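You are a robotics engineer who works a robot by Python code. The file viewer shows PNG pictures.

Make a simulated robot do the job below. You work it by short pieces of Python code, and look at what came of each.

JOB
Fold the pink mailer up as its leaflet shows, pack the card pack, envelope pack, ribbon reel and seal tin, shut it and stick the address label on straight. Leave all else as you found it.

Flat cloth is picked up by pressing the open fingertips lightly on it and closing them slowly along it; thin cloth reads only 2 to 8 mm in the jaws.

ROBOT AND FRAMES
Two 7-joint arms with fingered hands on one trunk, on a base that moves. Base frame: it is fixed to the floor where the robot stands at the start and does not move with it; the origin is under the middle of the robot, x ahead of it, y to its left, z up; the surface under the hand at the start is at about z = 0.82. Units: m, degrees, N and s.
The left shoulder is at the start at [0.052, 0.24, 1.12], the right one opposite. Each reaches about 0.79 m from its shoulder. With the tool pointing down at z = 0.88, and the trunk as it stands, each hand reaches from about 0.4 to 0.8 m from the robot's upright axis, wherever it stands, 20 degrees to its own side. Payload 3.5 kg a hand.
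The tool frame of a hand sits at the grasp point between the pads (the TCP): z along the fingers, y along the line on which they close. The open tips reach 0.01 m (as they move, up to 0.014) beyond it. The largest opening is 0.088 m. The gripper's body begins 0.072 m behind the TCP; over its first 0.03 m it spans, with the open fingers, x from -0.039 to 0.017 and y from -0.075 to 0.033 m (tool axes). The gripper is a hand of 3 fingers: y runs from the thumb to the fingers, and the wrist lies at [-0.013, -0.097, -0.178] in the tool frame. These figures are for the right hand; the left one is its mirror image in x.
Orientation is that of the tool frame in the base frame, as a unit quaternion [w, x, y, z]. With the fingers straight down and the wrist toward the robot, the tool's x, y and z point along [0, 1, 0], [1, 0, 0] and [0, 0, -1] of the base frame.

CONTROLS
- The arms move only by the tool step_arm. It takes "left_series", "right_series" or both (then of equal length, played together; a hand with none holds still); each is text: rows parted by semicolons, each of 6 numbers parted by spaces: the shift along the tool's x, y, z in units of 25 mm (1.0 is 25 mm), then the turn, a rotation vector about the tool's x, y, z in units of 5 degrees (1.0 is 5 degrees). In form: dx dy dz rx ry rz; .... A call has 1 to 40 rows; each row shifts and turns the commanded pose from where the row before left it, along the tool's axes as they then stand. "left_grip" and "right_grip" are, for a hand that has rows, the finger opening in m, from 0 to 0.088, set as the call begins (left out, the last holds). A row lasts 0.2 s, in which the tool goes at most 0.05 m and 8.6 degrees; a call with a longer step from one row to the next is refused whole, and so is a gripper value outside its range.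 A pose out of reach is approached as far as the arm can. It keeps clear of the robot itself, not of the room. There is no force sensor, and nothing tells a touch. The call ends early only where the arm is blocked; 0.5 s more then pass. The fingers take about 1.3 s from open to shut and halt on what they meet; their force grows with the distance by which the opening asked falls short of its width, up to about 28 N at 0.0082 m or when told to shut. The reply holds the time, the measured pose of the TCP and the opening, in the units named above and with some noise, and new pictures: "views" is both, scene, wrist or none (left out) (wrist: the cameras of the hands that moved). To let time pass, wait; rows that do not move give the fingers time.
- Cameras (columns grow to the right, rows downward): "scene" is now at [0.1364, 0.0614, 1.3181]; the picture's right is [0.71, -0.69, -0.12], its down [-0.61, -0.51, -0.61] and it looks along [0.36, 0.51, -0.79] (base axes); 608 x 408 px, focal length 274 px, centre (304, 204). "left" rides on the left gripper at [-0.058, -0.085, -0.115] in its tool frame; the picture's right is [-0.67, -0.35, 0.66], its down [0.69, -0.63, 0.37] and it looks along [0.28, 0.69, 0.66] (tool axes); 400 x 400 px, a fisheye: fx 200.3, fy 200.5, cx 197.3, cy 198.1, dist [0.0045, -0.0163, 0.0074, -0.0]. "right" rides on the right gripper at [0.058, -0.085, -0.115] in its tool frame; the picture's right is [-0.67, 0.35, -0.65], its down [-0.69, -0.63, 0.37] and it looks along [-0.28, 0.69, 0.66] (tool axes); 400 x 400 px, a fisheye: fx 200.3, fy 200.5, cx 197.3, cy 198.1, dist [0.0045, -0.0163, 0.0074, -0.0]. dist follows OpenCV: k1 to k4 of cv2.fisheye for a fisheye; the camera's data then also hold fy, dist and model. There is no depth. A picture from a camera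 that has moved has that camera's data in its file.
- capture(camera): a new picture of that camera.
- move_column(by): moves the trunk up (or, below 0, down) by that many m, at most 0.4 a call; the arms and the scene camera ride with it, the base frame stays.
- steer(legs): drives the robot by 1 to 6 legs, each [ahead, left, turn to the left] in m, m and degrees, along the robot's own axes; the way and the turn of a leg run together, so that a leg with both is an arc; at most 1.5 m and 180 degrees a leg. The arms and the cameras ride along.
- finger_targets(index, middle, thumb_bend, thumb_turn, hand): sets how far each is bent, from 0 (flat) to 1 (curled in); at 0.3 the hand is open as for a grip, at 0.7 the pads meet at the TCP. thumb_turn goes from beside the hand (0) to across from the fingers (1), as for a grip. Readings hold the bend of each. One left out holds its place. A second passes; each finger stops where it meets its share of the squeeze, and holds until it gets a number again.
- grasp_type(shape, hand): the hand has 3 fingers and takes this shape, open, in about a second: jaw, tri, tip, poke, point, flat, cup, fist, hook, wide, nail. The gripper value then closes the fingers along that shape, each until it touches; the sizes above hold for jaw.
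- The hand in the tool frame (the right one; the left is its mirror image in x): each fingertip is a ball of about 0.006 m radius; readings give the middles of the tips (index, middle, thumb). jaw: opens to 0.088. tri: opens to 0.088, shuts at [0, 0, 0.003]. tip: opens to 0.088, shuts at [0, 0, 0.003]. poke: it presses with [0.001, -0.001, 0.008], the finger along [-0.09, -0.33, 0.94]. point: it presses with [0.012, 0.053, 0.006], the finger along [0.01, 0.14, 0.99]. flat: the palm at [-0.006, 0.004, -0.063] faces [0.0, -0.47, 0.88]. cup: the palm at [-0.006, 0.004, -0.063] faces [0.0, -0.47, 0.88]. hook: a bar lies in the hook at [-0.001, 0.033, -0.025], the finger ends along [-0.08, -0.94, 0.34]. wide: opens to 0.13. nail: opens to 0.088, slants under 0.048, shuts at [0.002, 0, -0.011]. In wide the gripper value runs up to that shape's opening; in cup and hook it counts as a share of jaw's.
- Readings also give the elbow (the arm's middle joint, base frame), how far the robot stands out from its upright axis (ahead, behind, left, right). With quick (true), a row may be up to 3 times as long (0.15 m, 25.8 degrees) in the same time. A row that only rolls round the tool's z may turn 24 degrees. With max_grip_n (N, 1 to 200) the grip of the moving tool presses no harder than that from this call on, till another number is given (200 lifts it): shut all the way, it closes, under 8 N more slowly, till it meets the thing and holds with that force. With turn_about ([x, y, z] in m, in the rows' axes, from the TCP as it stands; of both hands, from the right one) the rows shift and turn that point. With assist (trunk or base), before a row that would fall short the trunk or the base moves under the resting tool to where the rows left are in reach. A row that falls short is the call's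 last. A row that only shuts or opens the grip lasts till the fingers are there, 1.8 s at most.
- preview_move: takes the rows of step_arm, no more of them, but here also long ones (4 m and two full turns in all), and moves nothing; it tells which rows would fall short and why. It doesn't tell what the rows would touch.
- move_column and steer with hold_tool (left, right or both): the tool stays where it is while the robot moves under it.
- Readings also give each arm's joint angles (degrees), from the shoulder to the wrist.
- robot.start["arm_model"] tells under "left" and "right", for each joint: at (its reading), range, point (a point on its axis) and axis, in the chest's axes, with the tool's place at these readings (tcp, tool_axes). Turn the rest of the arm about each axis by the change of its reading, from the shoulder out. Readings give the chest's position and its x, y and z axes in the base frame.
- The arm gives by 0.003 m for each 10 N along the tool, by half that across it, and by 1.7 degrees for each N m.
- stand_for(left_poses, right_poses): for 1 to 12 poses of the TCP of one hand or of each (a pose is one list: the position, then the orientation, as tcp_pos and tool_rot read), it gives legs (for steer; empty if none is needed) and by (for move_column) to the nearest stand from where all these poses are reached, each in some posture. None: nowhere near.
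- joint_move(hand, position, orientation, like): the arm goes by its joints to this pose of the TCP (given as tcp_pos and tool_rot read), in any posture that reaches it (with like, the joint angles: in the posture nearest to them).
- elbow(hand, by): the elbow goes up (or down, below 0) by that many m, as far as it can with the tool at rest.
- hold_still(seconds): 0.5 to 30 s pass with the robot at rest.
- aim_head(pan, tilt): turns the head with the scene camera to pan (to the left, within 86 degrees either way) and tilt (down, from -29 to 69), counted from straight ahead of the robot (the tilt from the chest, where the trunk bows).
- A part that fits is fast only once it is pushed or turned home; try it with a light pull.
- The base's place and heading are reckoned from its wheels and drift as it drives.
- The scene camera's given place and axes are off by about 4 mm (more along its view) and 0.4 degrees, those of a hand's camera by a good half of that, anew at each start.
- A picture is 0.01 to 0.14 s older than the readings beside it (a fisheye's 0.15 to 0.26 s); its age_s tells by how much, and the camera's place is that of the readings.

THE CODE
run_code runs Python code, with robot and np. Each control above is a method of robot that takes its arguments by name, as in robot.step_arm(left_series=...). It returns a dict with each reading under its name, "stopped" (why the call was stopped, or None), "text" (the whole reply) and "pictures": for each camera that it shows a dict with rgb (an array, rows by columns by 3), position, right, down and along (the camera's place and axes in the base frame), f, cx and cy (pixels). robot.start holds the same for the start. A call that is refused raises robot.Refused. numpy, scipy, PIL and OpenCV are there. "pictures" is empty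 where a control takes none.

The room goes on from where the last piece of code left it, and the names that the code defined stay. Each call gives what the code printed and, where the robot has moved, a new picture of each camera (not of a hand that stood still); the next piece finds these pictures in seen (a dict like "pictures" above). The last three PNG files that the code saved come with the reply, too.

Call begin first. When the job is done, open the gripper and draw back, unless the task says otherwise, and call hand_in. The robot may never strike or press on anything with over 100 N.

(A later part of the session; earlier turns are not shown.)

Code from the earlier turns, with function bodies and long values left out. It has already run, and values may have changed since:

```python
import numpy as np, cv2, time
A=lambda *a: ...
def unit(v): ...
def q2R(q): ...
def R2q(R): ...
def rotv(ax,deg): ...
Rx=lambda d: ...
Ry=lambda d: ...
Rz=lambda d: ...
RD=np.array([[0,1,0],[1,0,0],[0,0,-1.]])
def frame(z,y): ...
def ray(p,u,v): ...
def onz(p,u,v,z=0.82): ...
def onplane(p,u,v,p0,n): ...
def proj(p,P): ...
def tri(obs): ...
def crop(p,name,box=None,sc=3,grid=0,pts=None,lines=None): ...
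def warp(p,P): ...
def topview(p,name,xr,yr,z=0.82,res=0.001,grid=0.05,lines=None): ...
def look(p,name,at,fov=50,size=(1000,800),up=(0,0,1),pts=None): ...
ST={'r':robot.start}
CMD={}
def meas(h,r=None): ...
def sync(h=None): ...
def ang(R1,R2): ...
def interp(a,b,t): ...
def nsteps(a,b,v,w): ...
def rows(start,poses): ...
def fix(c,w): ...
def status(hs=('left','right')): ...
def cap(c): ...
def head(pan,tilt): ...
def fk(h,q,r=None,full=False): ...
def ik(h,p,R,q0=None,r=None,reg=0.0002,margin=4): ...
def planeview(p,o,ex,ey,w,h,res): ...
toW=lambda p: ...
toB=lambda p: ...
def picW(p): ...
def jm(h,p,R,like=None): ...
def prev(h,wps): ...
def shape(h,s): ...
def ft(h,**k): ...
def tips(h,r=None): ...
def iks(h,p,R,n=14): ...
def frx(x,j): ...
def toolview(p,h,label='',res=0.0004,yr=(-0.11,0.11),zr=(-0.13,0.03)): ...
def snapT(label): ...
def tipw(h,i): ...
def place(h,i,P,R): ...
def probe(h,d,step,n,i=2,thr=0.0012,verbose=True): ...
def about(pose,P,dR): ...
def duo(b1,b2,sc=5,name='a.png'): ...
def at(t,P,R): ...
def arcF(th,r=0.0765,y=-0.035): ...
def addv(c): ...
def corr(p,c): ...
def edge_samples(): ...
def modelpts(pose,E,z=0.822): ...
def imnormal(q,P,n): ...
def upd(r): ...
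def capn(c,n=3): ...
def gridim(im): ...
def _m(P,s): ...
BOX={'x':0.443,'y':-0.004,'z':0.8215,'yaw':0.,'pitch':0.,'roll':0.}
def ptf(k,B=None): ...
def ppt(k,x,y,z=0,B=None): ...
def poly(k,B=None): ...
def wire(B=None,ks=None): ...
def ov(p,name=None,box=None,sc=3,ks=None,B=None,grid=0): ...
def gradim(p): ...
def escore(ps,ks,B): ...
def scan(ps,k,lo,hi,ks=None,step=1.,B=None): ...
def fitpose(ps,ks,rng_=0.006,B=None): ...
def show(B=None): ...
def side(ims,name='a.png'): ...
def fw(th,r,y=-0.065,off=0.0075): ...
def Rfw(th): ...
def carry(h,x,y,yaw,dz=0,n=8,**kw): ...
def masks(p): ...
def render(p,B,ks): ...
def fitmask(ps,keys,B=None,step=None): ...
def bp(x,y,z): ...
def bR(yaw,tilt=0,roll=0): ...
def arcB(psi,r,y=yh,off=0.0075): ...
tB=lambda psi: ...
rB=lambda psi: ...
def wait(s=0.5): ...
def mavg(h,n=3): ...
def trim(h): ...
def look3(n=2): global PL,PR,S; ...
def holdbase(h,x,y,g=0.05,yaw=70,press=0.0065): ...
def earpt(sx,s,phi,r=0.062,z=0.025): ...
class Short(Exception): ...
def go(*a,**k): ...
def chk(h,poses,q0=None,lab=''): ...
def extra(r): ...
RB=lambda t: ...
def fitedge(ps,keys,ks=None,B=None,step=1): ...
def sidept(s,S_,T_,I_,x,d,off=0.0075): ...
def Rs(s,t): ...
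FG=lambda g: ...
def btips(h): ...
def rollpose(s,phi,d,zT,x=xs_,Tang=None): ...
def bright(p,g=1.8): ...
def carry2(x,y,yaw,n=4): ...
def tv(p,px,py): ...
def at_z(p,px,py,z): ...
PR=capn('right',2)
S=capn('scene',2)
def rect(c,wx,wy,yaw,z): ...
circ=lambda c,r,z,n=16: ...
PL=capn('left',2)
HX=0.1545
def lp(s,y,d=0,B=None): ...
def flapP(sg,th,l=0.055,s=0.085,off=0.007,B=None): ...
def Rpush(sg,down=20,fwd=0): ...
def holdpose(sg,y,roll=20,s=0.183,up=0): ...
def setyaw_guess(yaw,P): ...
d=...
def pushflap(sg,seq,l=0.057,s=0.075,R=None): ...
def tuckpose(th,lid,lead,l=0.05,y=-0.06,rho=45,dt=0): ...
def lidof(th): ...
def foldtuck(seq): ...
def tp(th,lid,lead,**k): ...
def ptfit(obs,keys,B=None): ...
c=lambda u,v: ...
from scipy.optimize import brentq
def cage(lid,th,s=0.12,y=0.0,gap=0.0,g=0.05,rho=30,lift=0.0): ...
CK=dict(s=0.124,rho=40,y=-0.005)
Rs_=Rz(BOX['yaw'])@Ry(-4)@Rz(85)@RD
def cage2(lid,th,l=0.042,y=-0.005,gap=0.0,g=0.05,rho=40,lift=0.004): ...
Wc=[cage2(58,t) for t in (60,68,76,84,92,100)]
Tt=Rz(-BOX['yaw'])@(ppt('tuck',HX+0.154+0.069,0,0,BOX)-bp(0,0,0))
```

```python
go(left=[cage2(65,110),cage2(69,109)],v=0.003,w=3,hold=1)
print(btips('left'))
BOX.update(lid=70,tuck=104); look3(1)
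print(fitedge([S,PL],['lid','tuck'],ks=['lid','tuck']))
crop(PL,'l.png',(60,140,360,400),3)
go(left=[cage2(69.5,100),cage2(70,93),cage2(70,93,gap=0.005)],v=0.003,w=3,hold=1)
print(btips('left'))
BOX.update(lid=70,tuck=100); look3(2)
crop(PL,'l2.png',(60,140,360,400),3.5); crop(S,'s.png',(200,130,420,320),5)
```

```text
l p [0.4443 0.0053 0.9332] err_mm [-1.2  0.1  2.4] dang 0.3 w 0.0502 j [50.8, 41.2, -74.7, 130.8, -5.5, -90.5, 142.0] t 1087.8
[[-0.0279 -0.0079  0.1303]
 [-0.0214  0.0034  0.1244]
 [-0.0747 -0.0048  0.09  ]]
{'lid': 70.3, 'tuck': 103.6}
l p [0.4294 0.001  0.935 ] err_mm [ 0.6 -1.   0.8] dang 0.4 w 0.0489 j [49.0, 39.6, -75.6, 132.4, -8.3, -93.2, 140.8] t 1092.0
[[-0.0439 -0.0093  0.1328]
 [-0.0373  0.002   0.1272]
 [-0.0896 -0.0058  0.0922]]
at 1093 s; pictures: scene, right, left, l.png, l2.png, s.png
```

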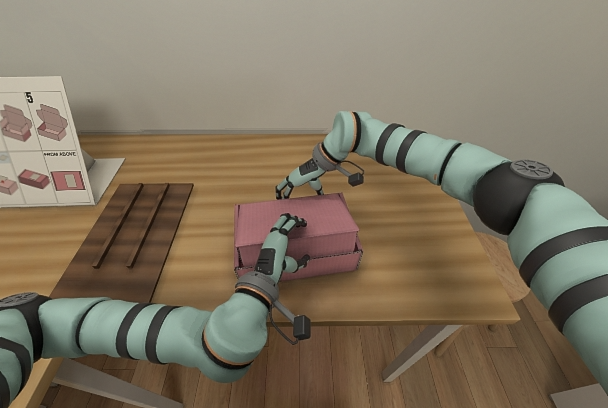

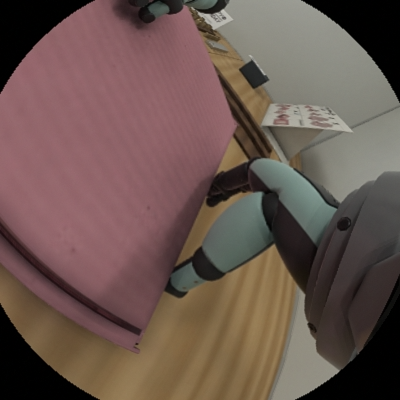

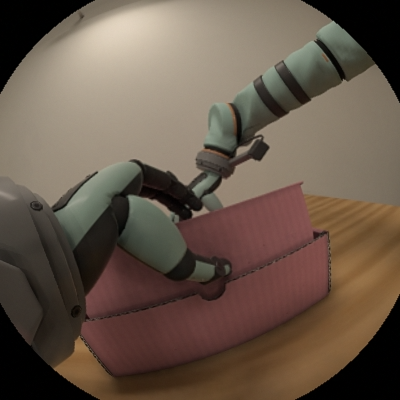

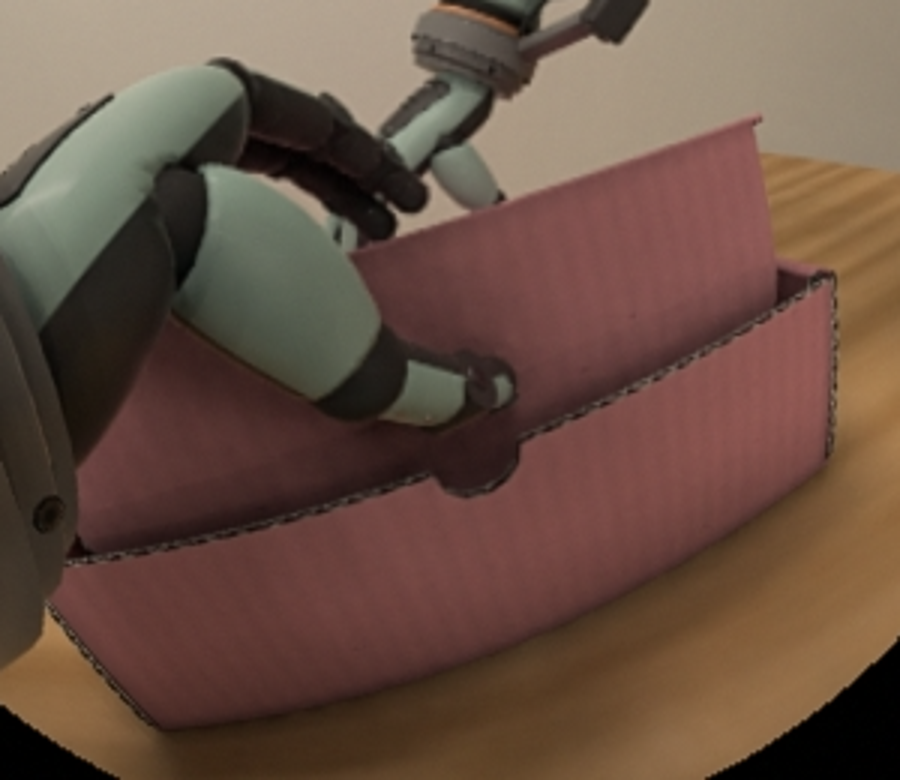

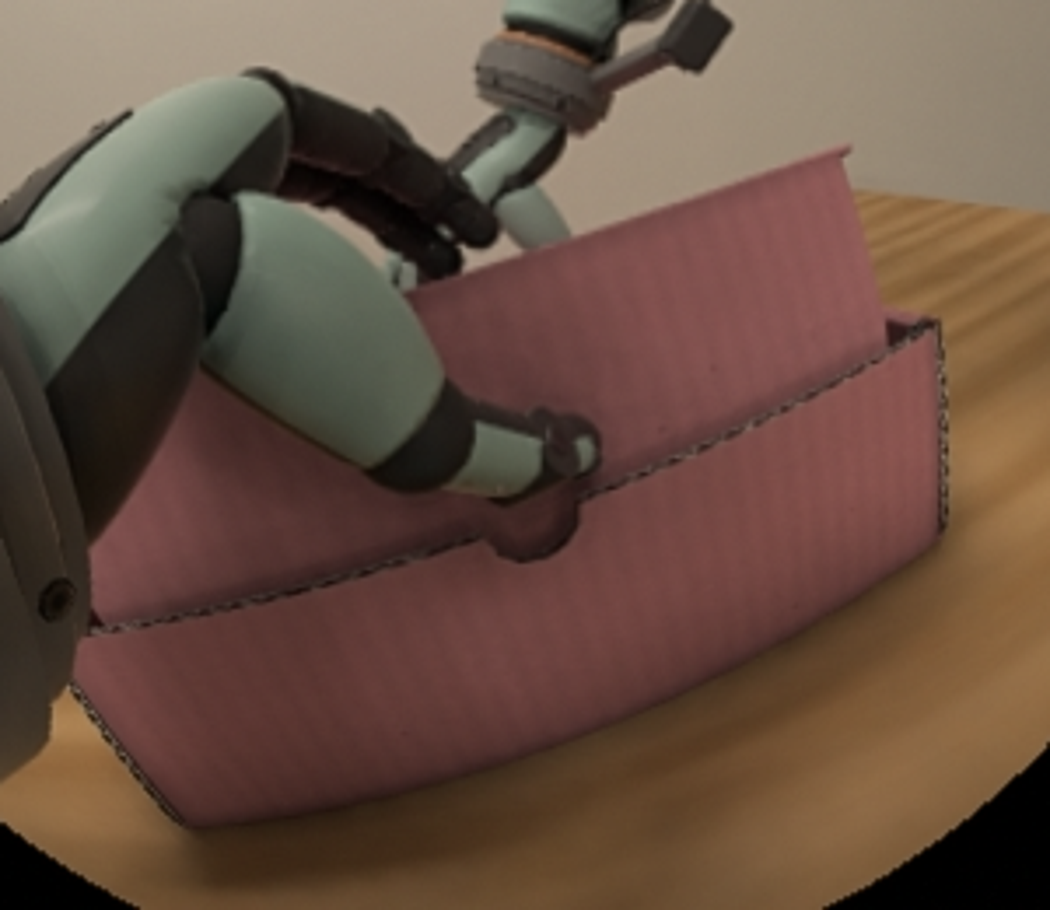

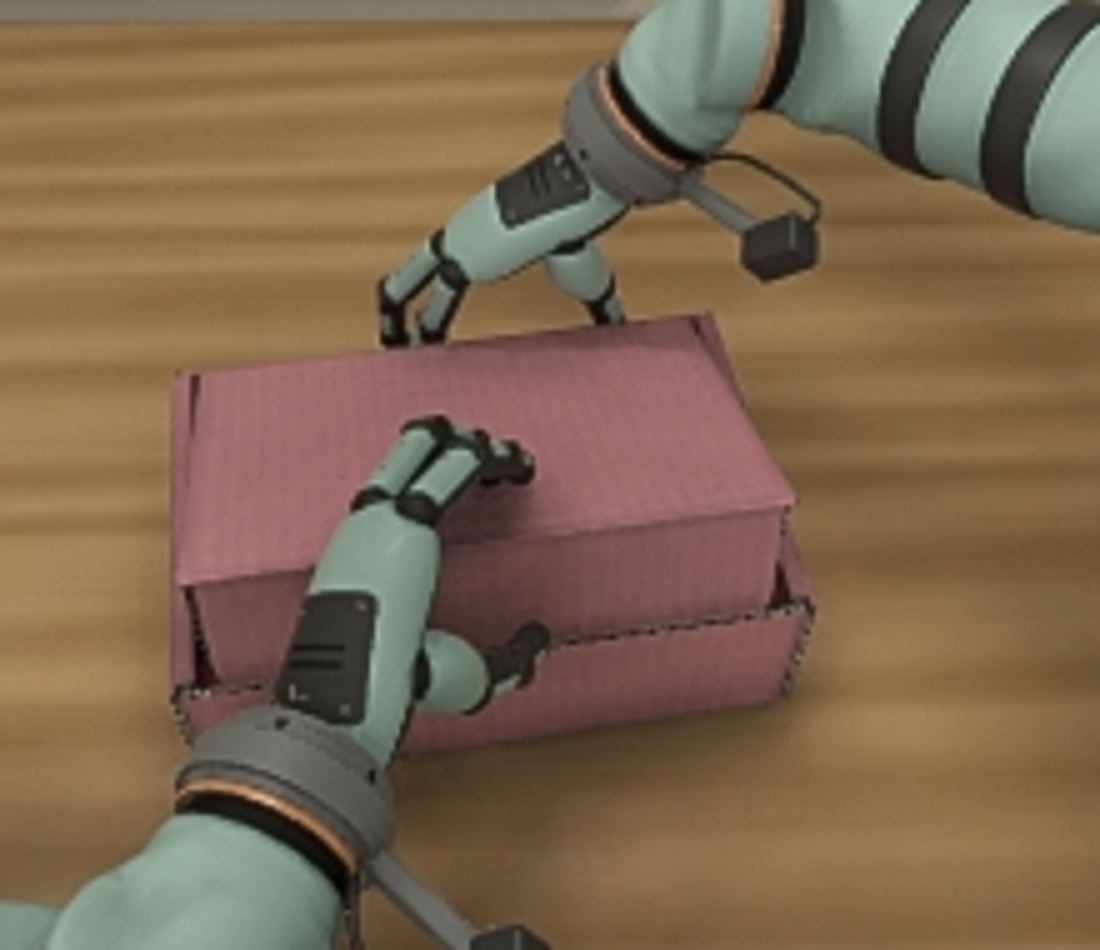

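```python
tm=np.array(ST['r']['left_fingertips'][1]); print(tm)
def lidpress(lid,pit,rho,s=0.128,y=0.002):
    B=dict(BOX); B['lid']=lid
    return at(tm,ppt('lid',HX+s,y,-0.007,B),Rz(BOX['yaw'])@Ry(-pit)@Rx(-rho)@RD)
W=[lidpress(70,25,38),lidpress(70,8,35),lidpress(75,8,35),lidpress(80,8,35),lidpress(85,8,35)]
if prev('left',W): go(left=W,v=0.004,w=4,hold=1)
print(btips('left'))
BOX.update(lid=85,tuck=93); look3(2)
ov(PL,'l.png',None,2.5); crop(S,'s.png',(200,130,420,320),5); crop(PR,'r.png',None,2.5)
```

```text
[0.0097 0.0311 0.0022]
every row is in reach
l p [ 0.4175 -0.0013  0.9197] err_mm [0.8 0.5 2.1] dang 0.3 w 0.0485 j [48.0, 34.4, -57.5, 134.5, 39.0, -105.8, 138.4] t 1097.1
[[-0.0492 -0.0095  0.1024]
 [-0.0475  0.0017  0.0937]
 [-0.1095 -0.0057  0.0923]]
at 1097 s; pictures: scene, left, l.png, s.png, r.png
```

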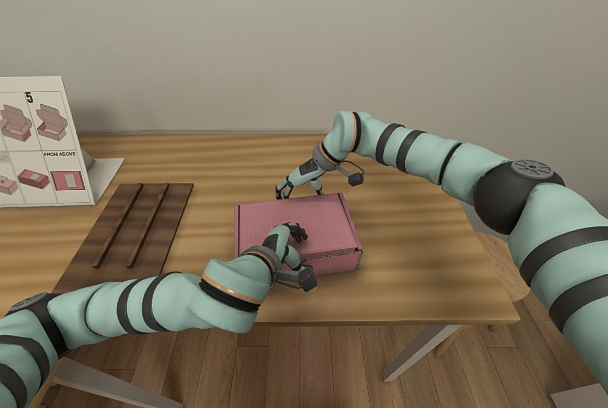

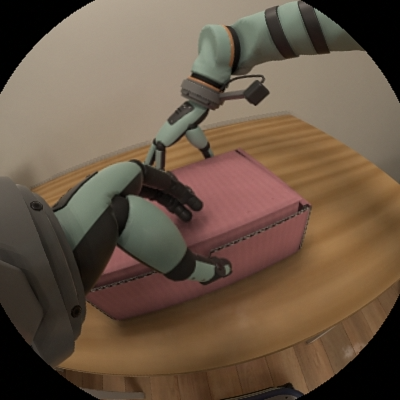

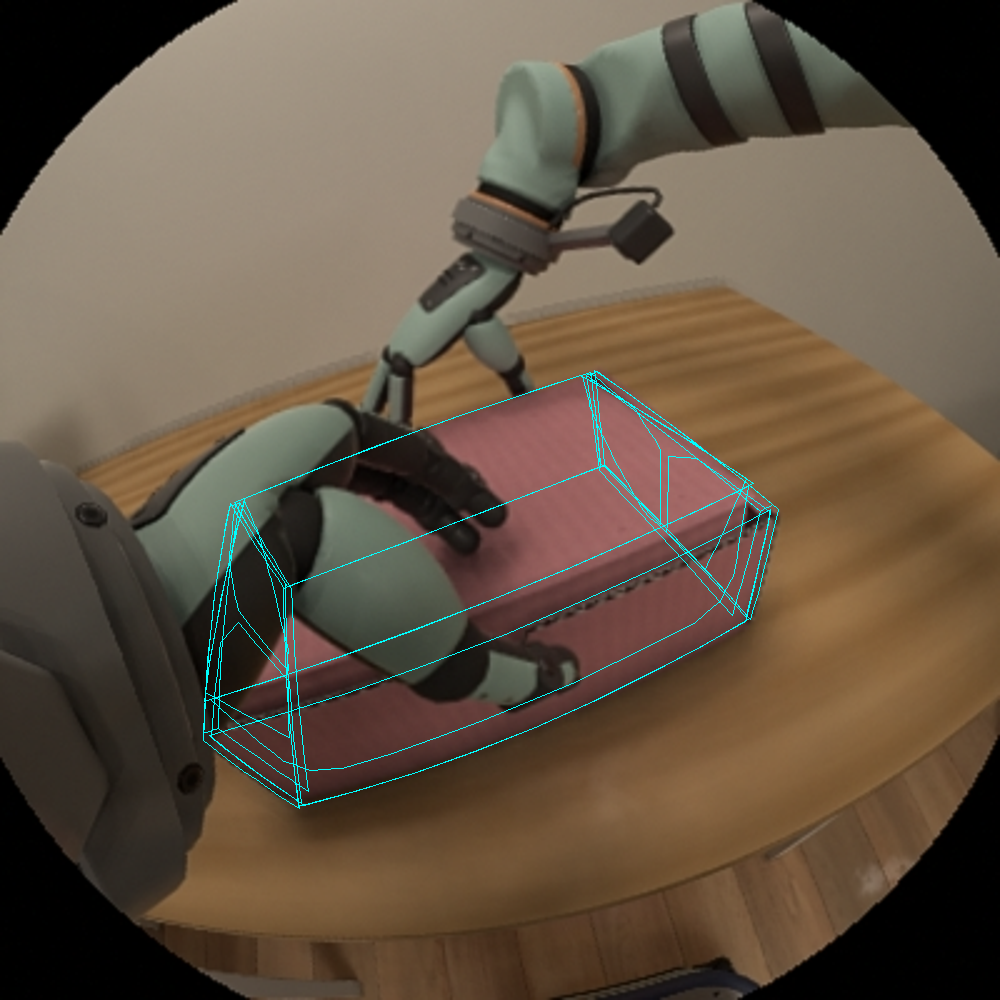

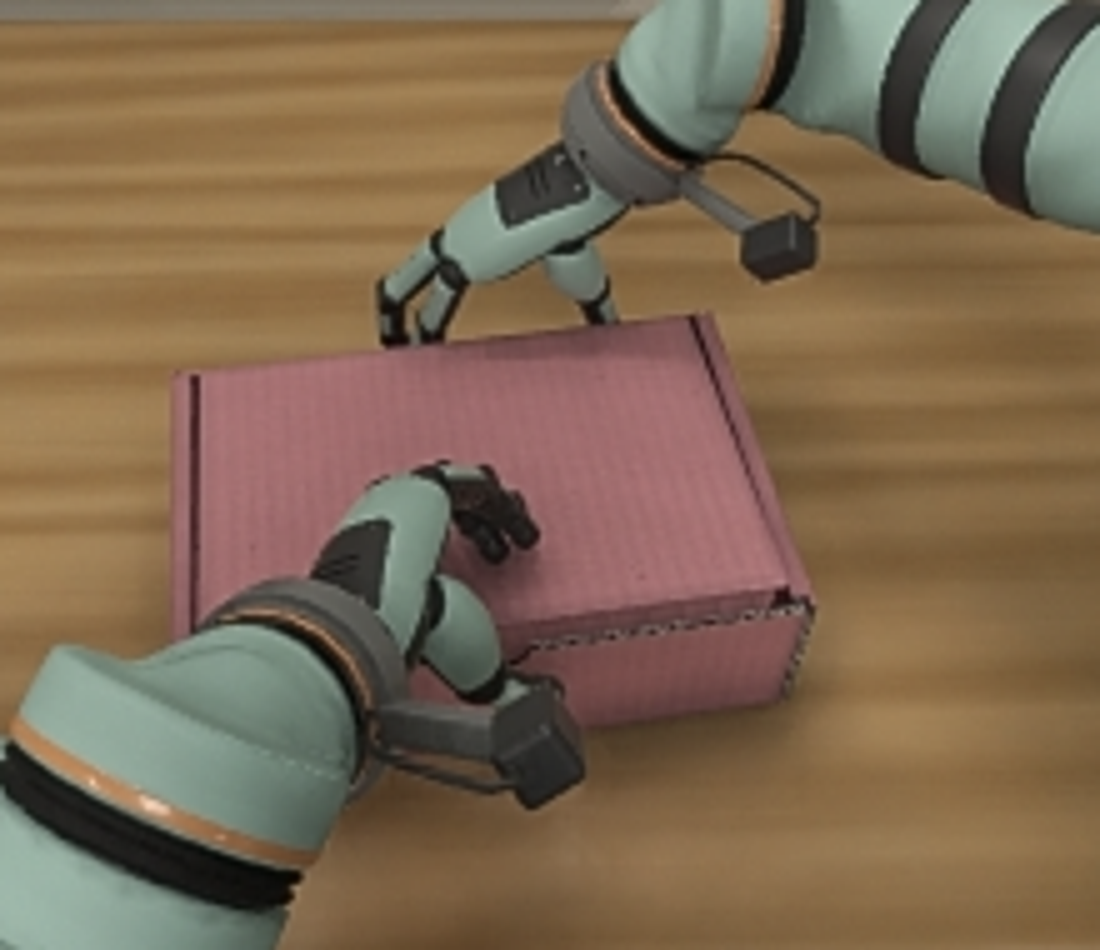

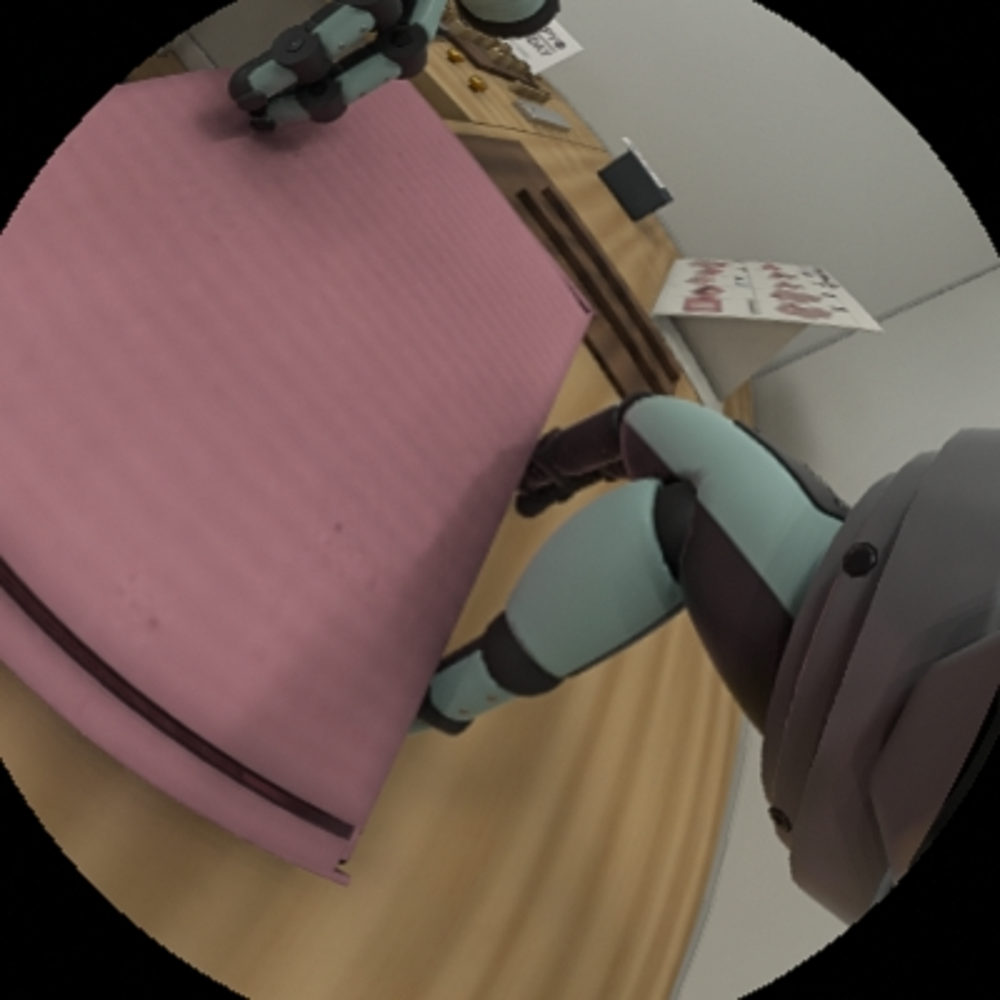

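```python
for l in (88,90,91.5,93):
    go(left=lidpress(l,8,35),v=0.003,hold=1); print(l,btips('left')[1], np.round(np.array(ST['r']['left_fingertips'][1])-tm,4))
look3(1); crop(PL,'l.png',(60,100,360,360),3.5)
go(left=lidpress(80,8,35),v=0.004,quiet=True)
p,R=CMD['left']; go(left=(p+A(0,0.01,0.02),R),v=0.01,hold=5)
look3(2); crop(PL,'l2.png',(60,100,360,360),3.5); crop(S,'s.png',(200,130,420,320),5)
```

```text
l p [ 0.4158 -0.0022  0.9125] err_mm [-0.1 -0.2  1.6] dang 0.3 w 0.0484 j [47.3, 34.6, -58.3, 133.9, 37.2, -104.3, 138.0] t 1098.2
88 [-0.0478  0.001   0.087 ] [-0.0002  0.0005  0.0015]
l p [ 0.4152 -0.0017  0.9072] err_mm [-0.4  0.4  0.8] dang 0.3 w 0.0484 j [46.9, 34.6, -58.8, 133.5, 36.1, -103.3, 137.8] t 1099.0
90 [-0.0488  0.0014  0.0815] [-0.0003  0.      0.0017]
l p [ 0.415  -0.0019  0.9047] err_mm [-0.4  0.2  1.6] dang 0.3 w 0.0492 j [46.6, 34.6, -59.2, 133.2, 35.3, -102.8, 137.7] t 1099.8
91.5 [-0.0483  0.0017  0.081 ] [-0.001   0.0009 -0.0001]
l p [ 0.4157 -0.0028  0.9034] err_mm [ 0.3 -0.7  3.7] dang 0.7 w 0.0492 j [46.4, 34.7, -59.5, 133.2, 34.2, -102.5, 137.6] t 1100.9
93 [-0.048  -0.      0.0796] [-0.0014  0.0007  0.0006]
l p [0.4188 0.0086 0.9503] err_mm [0.1 0.1 1.7] dang 0.5 w 0.0488 j [50.2, 35.8, -53.0, 137.4, 46.8, -110.3, 139.4] t 1104.5
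at 1105 s; pictures: scene, left, l.png, l2.png, s.png
```

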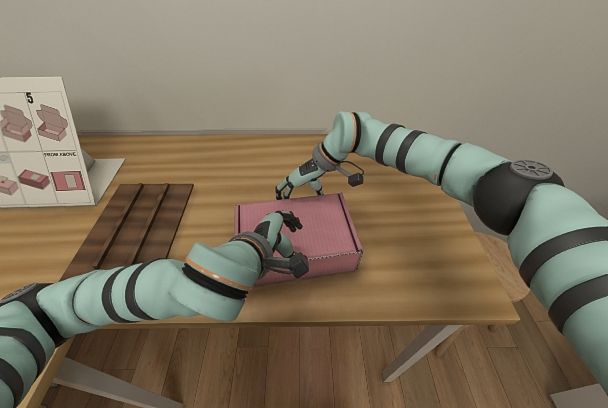

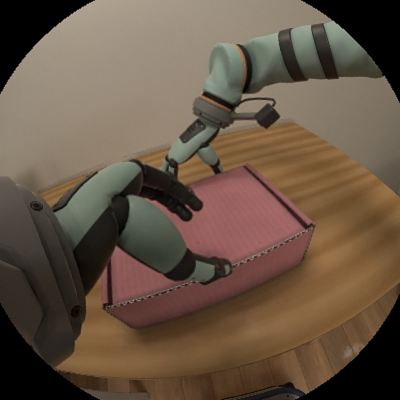

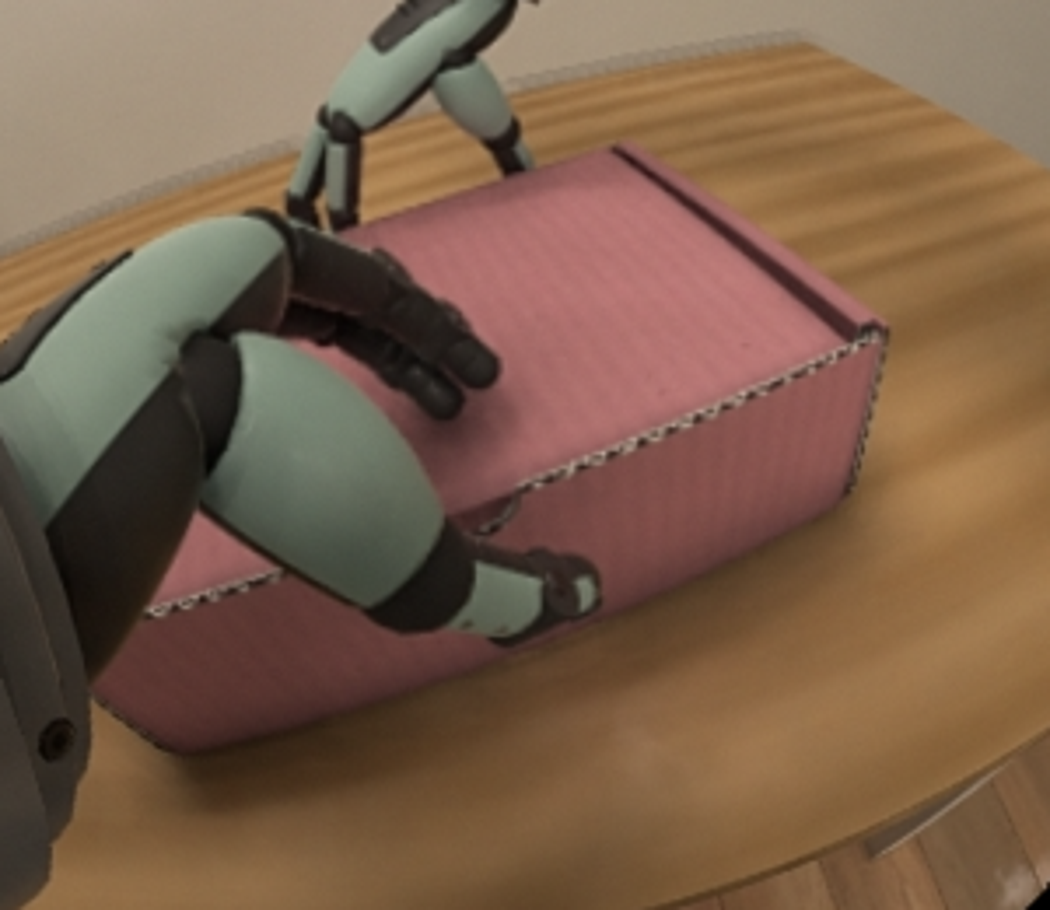

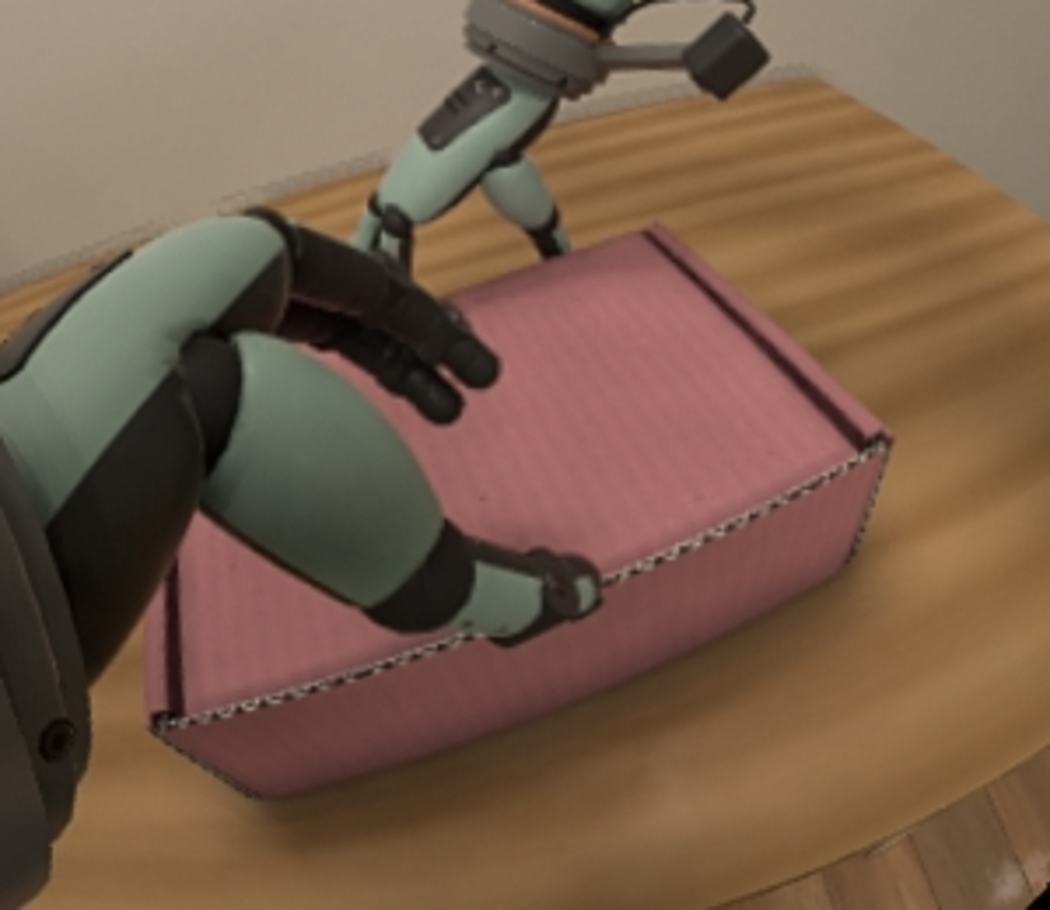

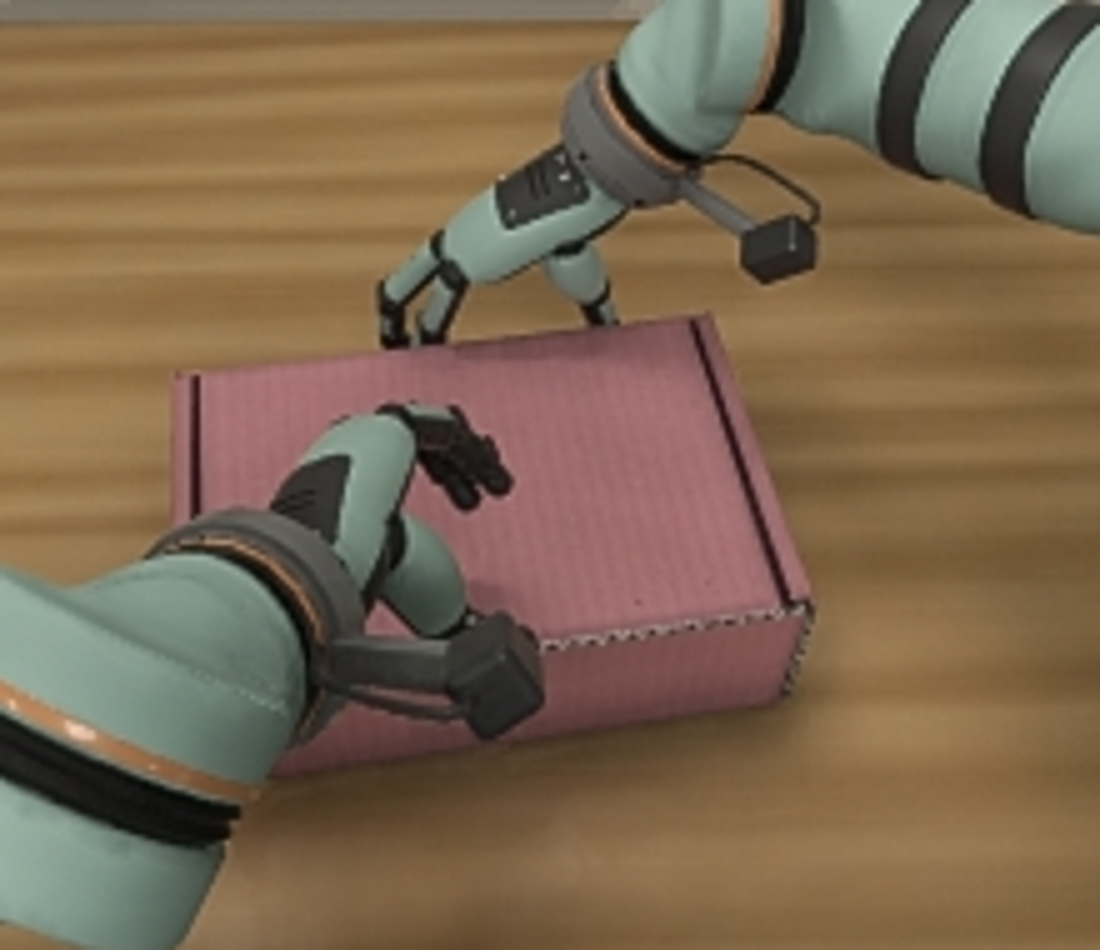

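```python
wr=[(bp(0.108,-0.03,0.054),Rs_),(bp(0.108,-0.03,0.125),Rs_),(bp(0.06,-0.21,0.16),Rs_),(A(0.46,-0.26,0.98),Rz(65)@Ry(-10)@RD)]
if prev('right',wr): go(right=wr,v=0.02)
wl=[(A(0.46,0.10,0.98),Rz(-5)@Rx(-25)@RD),(A(0.45,0.38,0.97),Rz(10)@RD),(A(0.44,0.56,0.97),Rz(35)@Ry(-25)@RD)]
if prev('left',wl): go(left=wl,v=0.025)
head(62,42)
look3(3)
crop(S,'s.png',None,2); crop(PL,'l.png',None,2.5)
```

```text
every row is in reach
r p [ 0.4597 -0.2619  0.9776] err_mm [-0.3 -1.9 -2.4] dang 0.5 w 0.0812 j [68.6, 94.4, -67.0, 112.4, -60.6, 46.6, 117.1] t 1110.3
every row is in reach
l p [0.4371 0.5602 0.9702] err_mm [-2.9  0.2  0.2] dang 0.3 w 0.0489 j [22.6, 120.7, -48.7, 121.9, 25.1, -50.7, 136.2] t 1115.8
at 1117 s; pictures: scene, right, left, s.png, l.png
```

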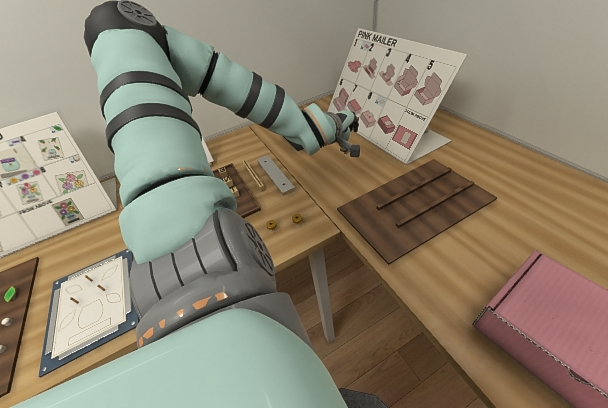

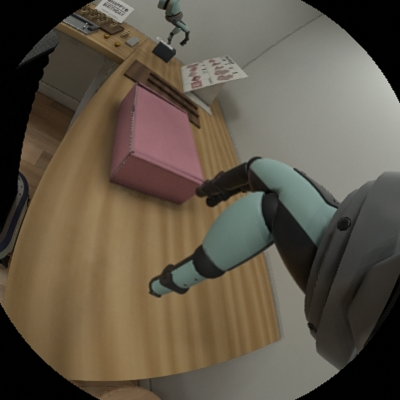

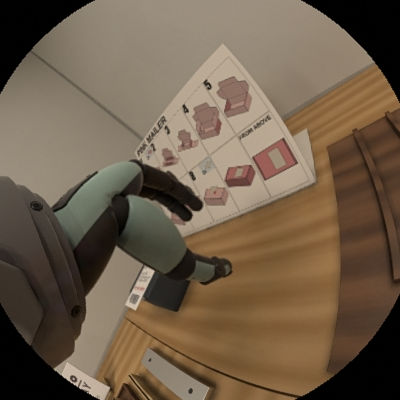

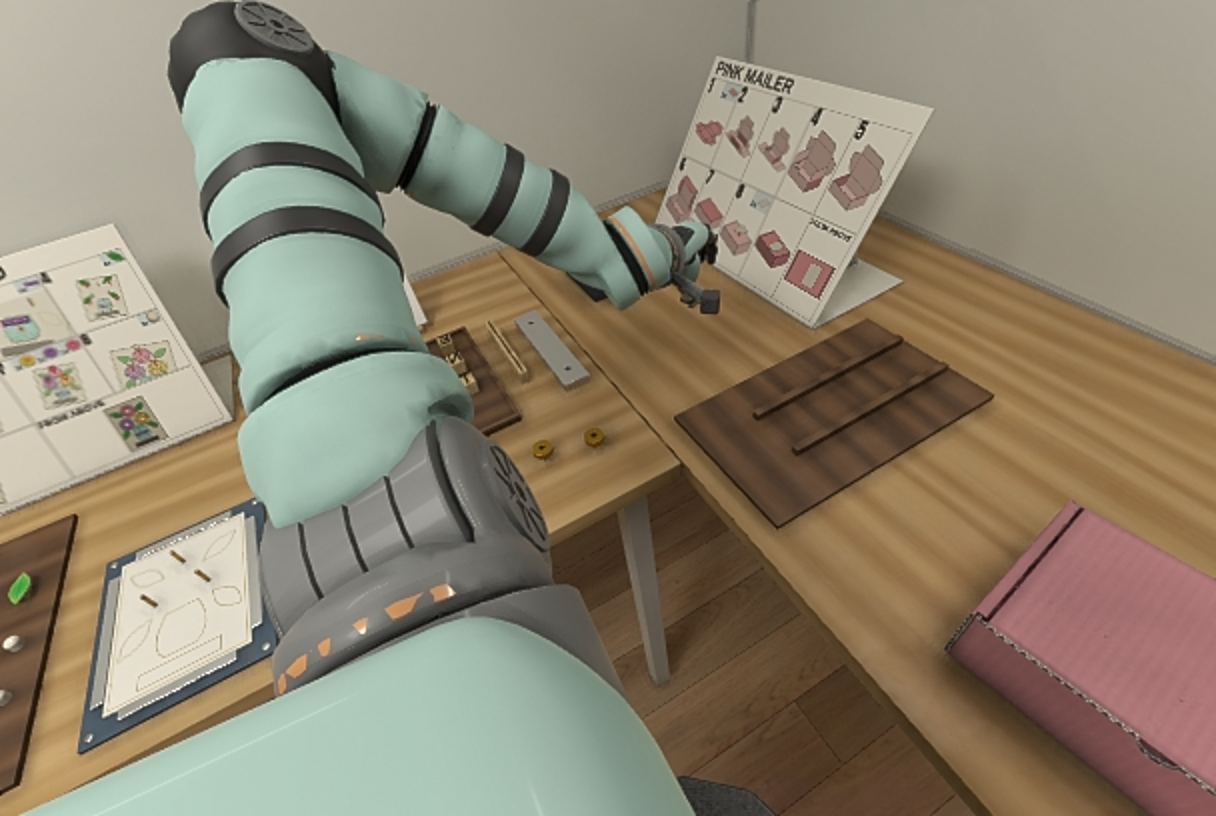

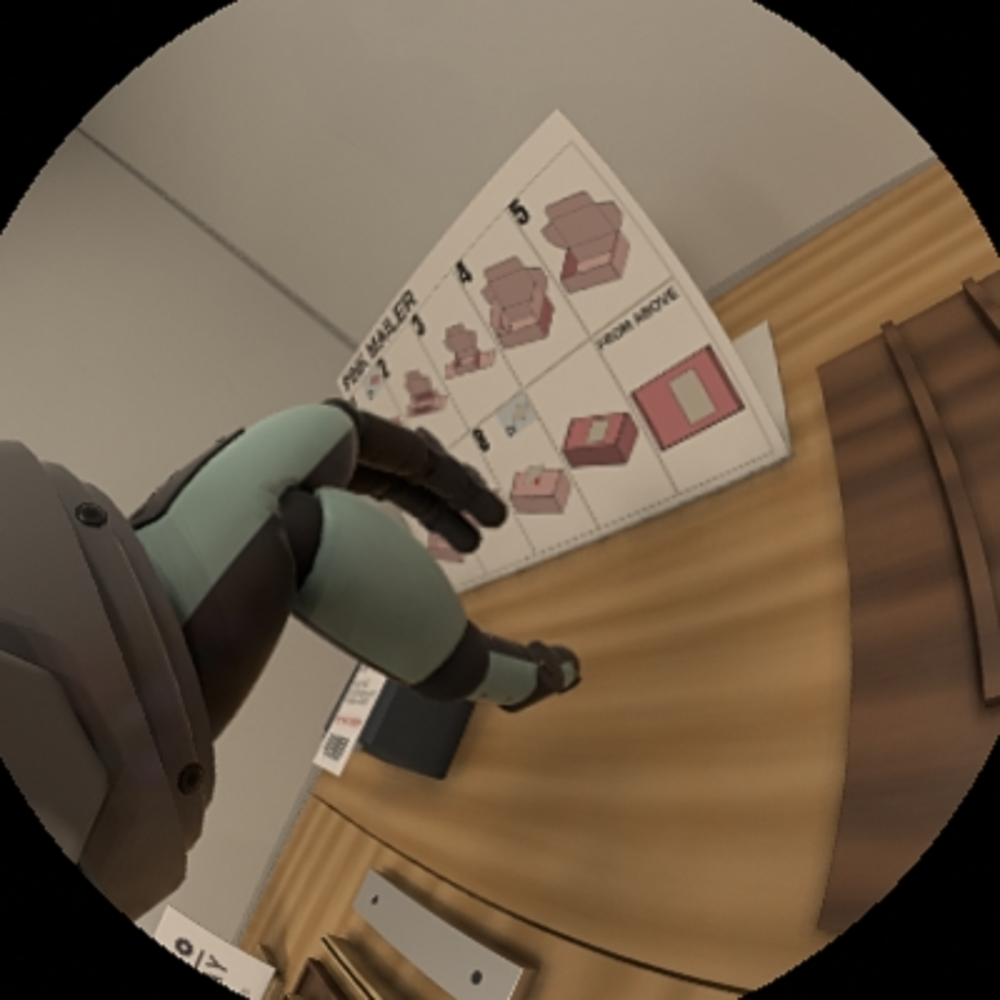

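```python
PL=capn('left',6)
d=ray(PL,(275,159)); print(PL['position'],d)
look(PL,'a.png',np.array(PL['position'])+0.3*np.array(ray(PL,(250,170))[-1] if isinstance(ray(PL,(250,170)),tuple) else ray(PL,(250,170))),fov=42)
look(PL,'b.png',A(0.42,0.85,0.87),fov=40)
```

```text
Traceback (most recent call last):
  File "code158", line 2, in <module>
    d=ray(PL,(275,159)); print(PL['position'],d)
TypeError: ray() missing 1 required positional argument: 'v'
at 1117 s; pictures: none, as the robot has not moved
```

```python
d=ray(PL,250,170); print(PL['position'],d)
d=np.array(d[-1]) if isinstance(d,tuple) else np.array(d)
look(PL,'a.png',np.array(PL['position'])+0.3*d,fov=42)
look(PL,'b.png',A(0.42,0.85,0.87),fov=40)
```

```text
[0.3681 0.4366 1.0372] [ 0.7483  0.5253 -0.405 ]
at 1117 s; pictures: a.png, b.png
```

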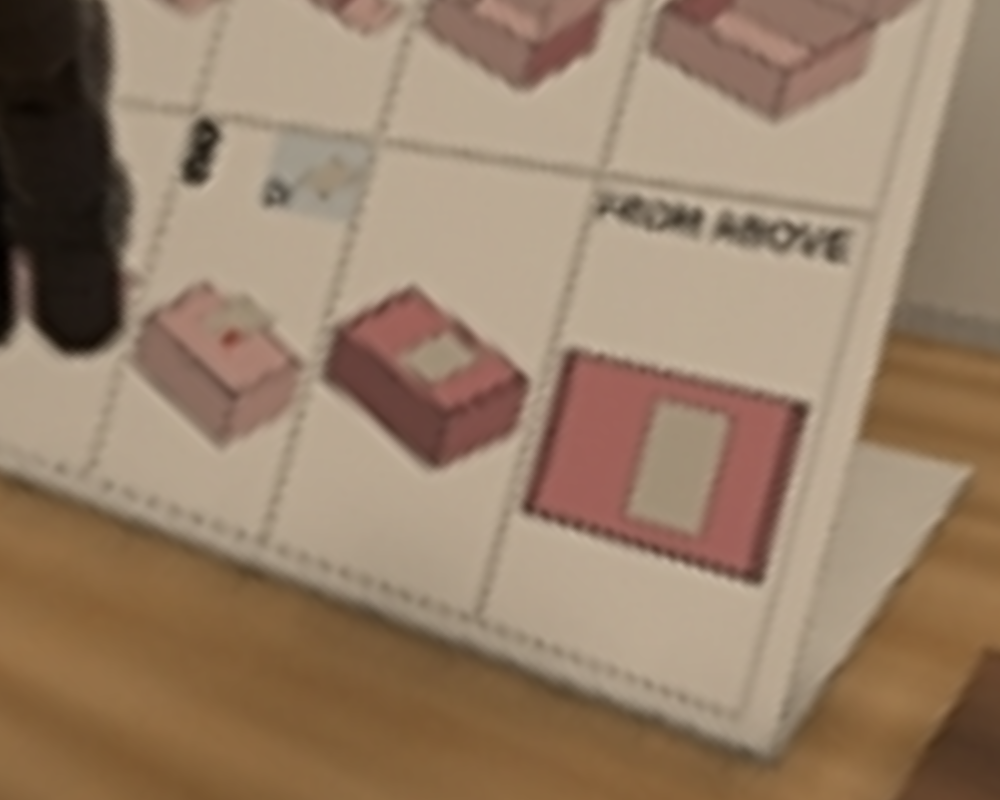

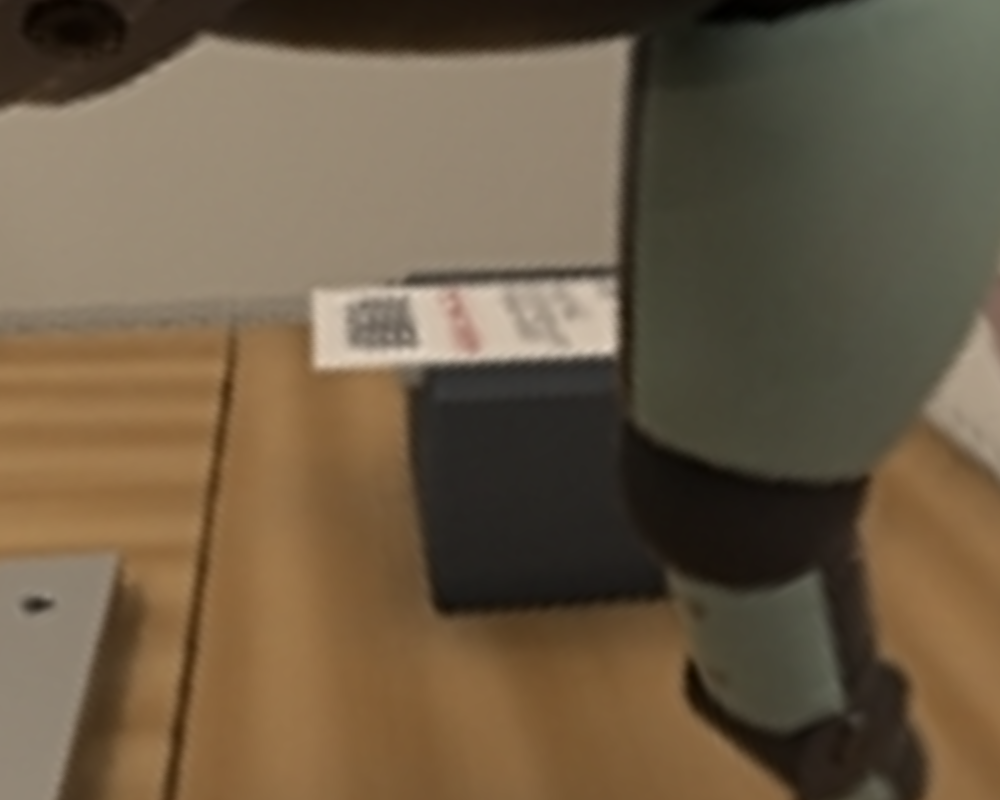

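```python
import cv2
Hm=cv2.getPerspectiveTransform(np.float32([[568,349],[809,405],[760,583],[524,511]]),np.float32([[0.0805,0.1217],[0.0805,-0.1217],[-0.0805,-0.1217],[-0.0805,0.1217]]))
q=cv2.perspectiveTransform(np.float32([[[656,397],[733,414],[703,538],[627,516]]]),Hm)[0]; print(q,q.mean(0))
PL0=PL
Rv=Rz(75)@Ry(-30)@RD
wl=[(A(0.40,0.62,1.0),Rz(55)@Ry(-28)@RD),(A(0.36,0.76,0.99),Rv)]
print(prev('left',wl)); chk('left',wl)
```

```text
[[ 0.0558  0.0201]
 [ 0.0573 -0.0565]
 [-0.0568 -0.0602]
 [-0.0572  0.0167]] [-0.0002 -0.02  ]
every row is in reach
True
 [ 22. 124. -49. 120.  42. -65. 143.] err 0.0000 wrist [0.29 0.49 1.11]
 [ 20. 117. -52.  96.  49. -63. 138.] err 0.0000 wrist [0.3 0.6 1.1]
at 1117 s; pictures: scene
```

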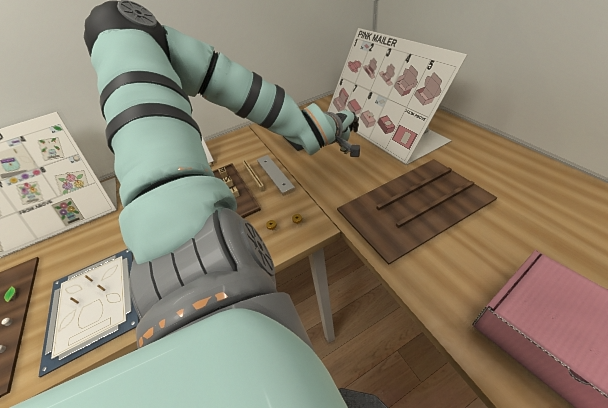

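```python
go(left=wl,v=0.025)
V1=capn('left',5)
look(V1,'a.png',A(0.42,0.85,0.89),fov=50)
w2=[(A(0.37,0.87,0.985),Rz(78)@Ry(-30)@RD)]
if prev('left',w2):
    go(left=w2,v=0.02); V2=capn('left',5)
    look(V2,'b.png',A(0.42,0.85,0.89),fov=60)
```

```text
l p [0.3559 0.7586 0.9876] err_mm [-4.1 -1.4 -2.4] dang 0.5 w 0.0489 j [20.2, 118.4, -52.8, 97.9, 49.6, -64.0, 139.7] t 1120.0
every row is in reach
l p [0.3646 0.8692 0.9843] err_mm [-5.4 -0.8 -0.7] dang 0.5 w 0.0489 j [24.6, 102.8, -49.6, 63.7, 51.1, -48.8, 111.9] t 1122.2
at 1122 s; pictures: scene, left, a.png, b.png
```

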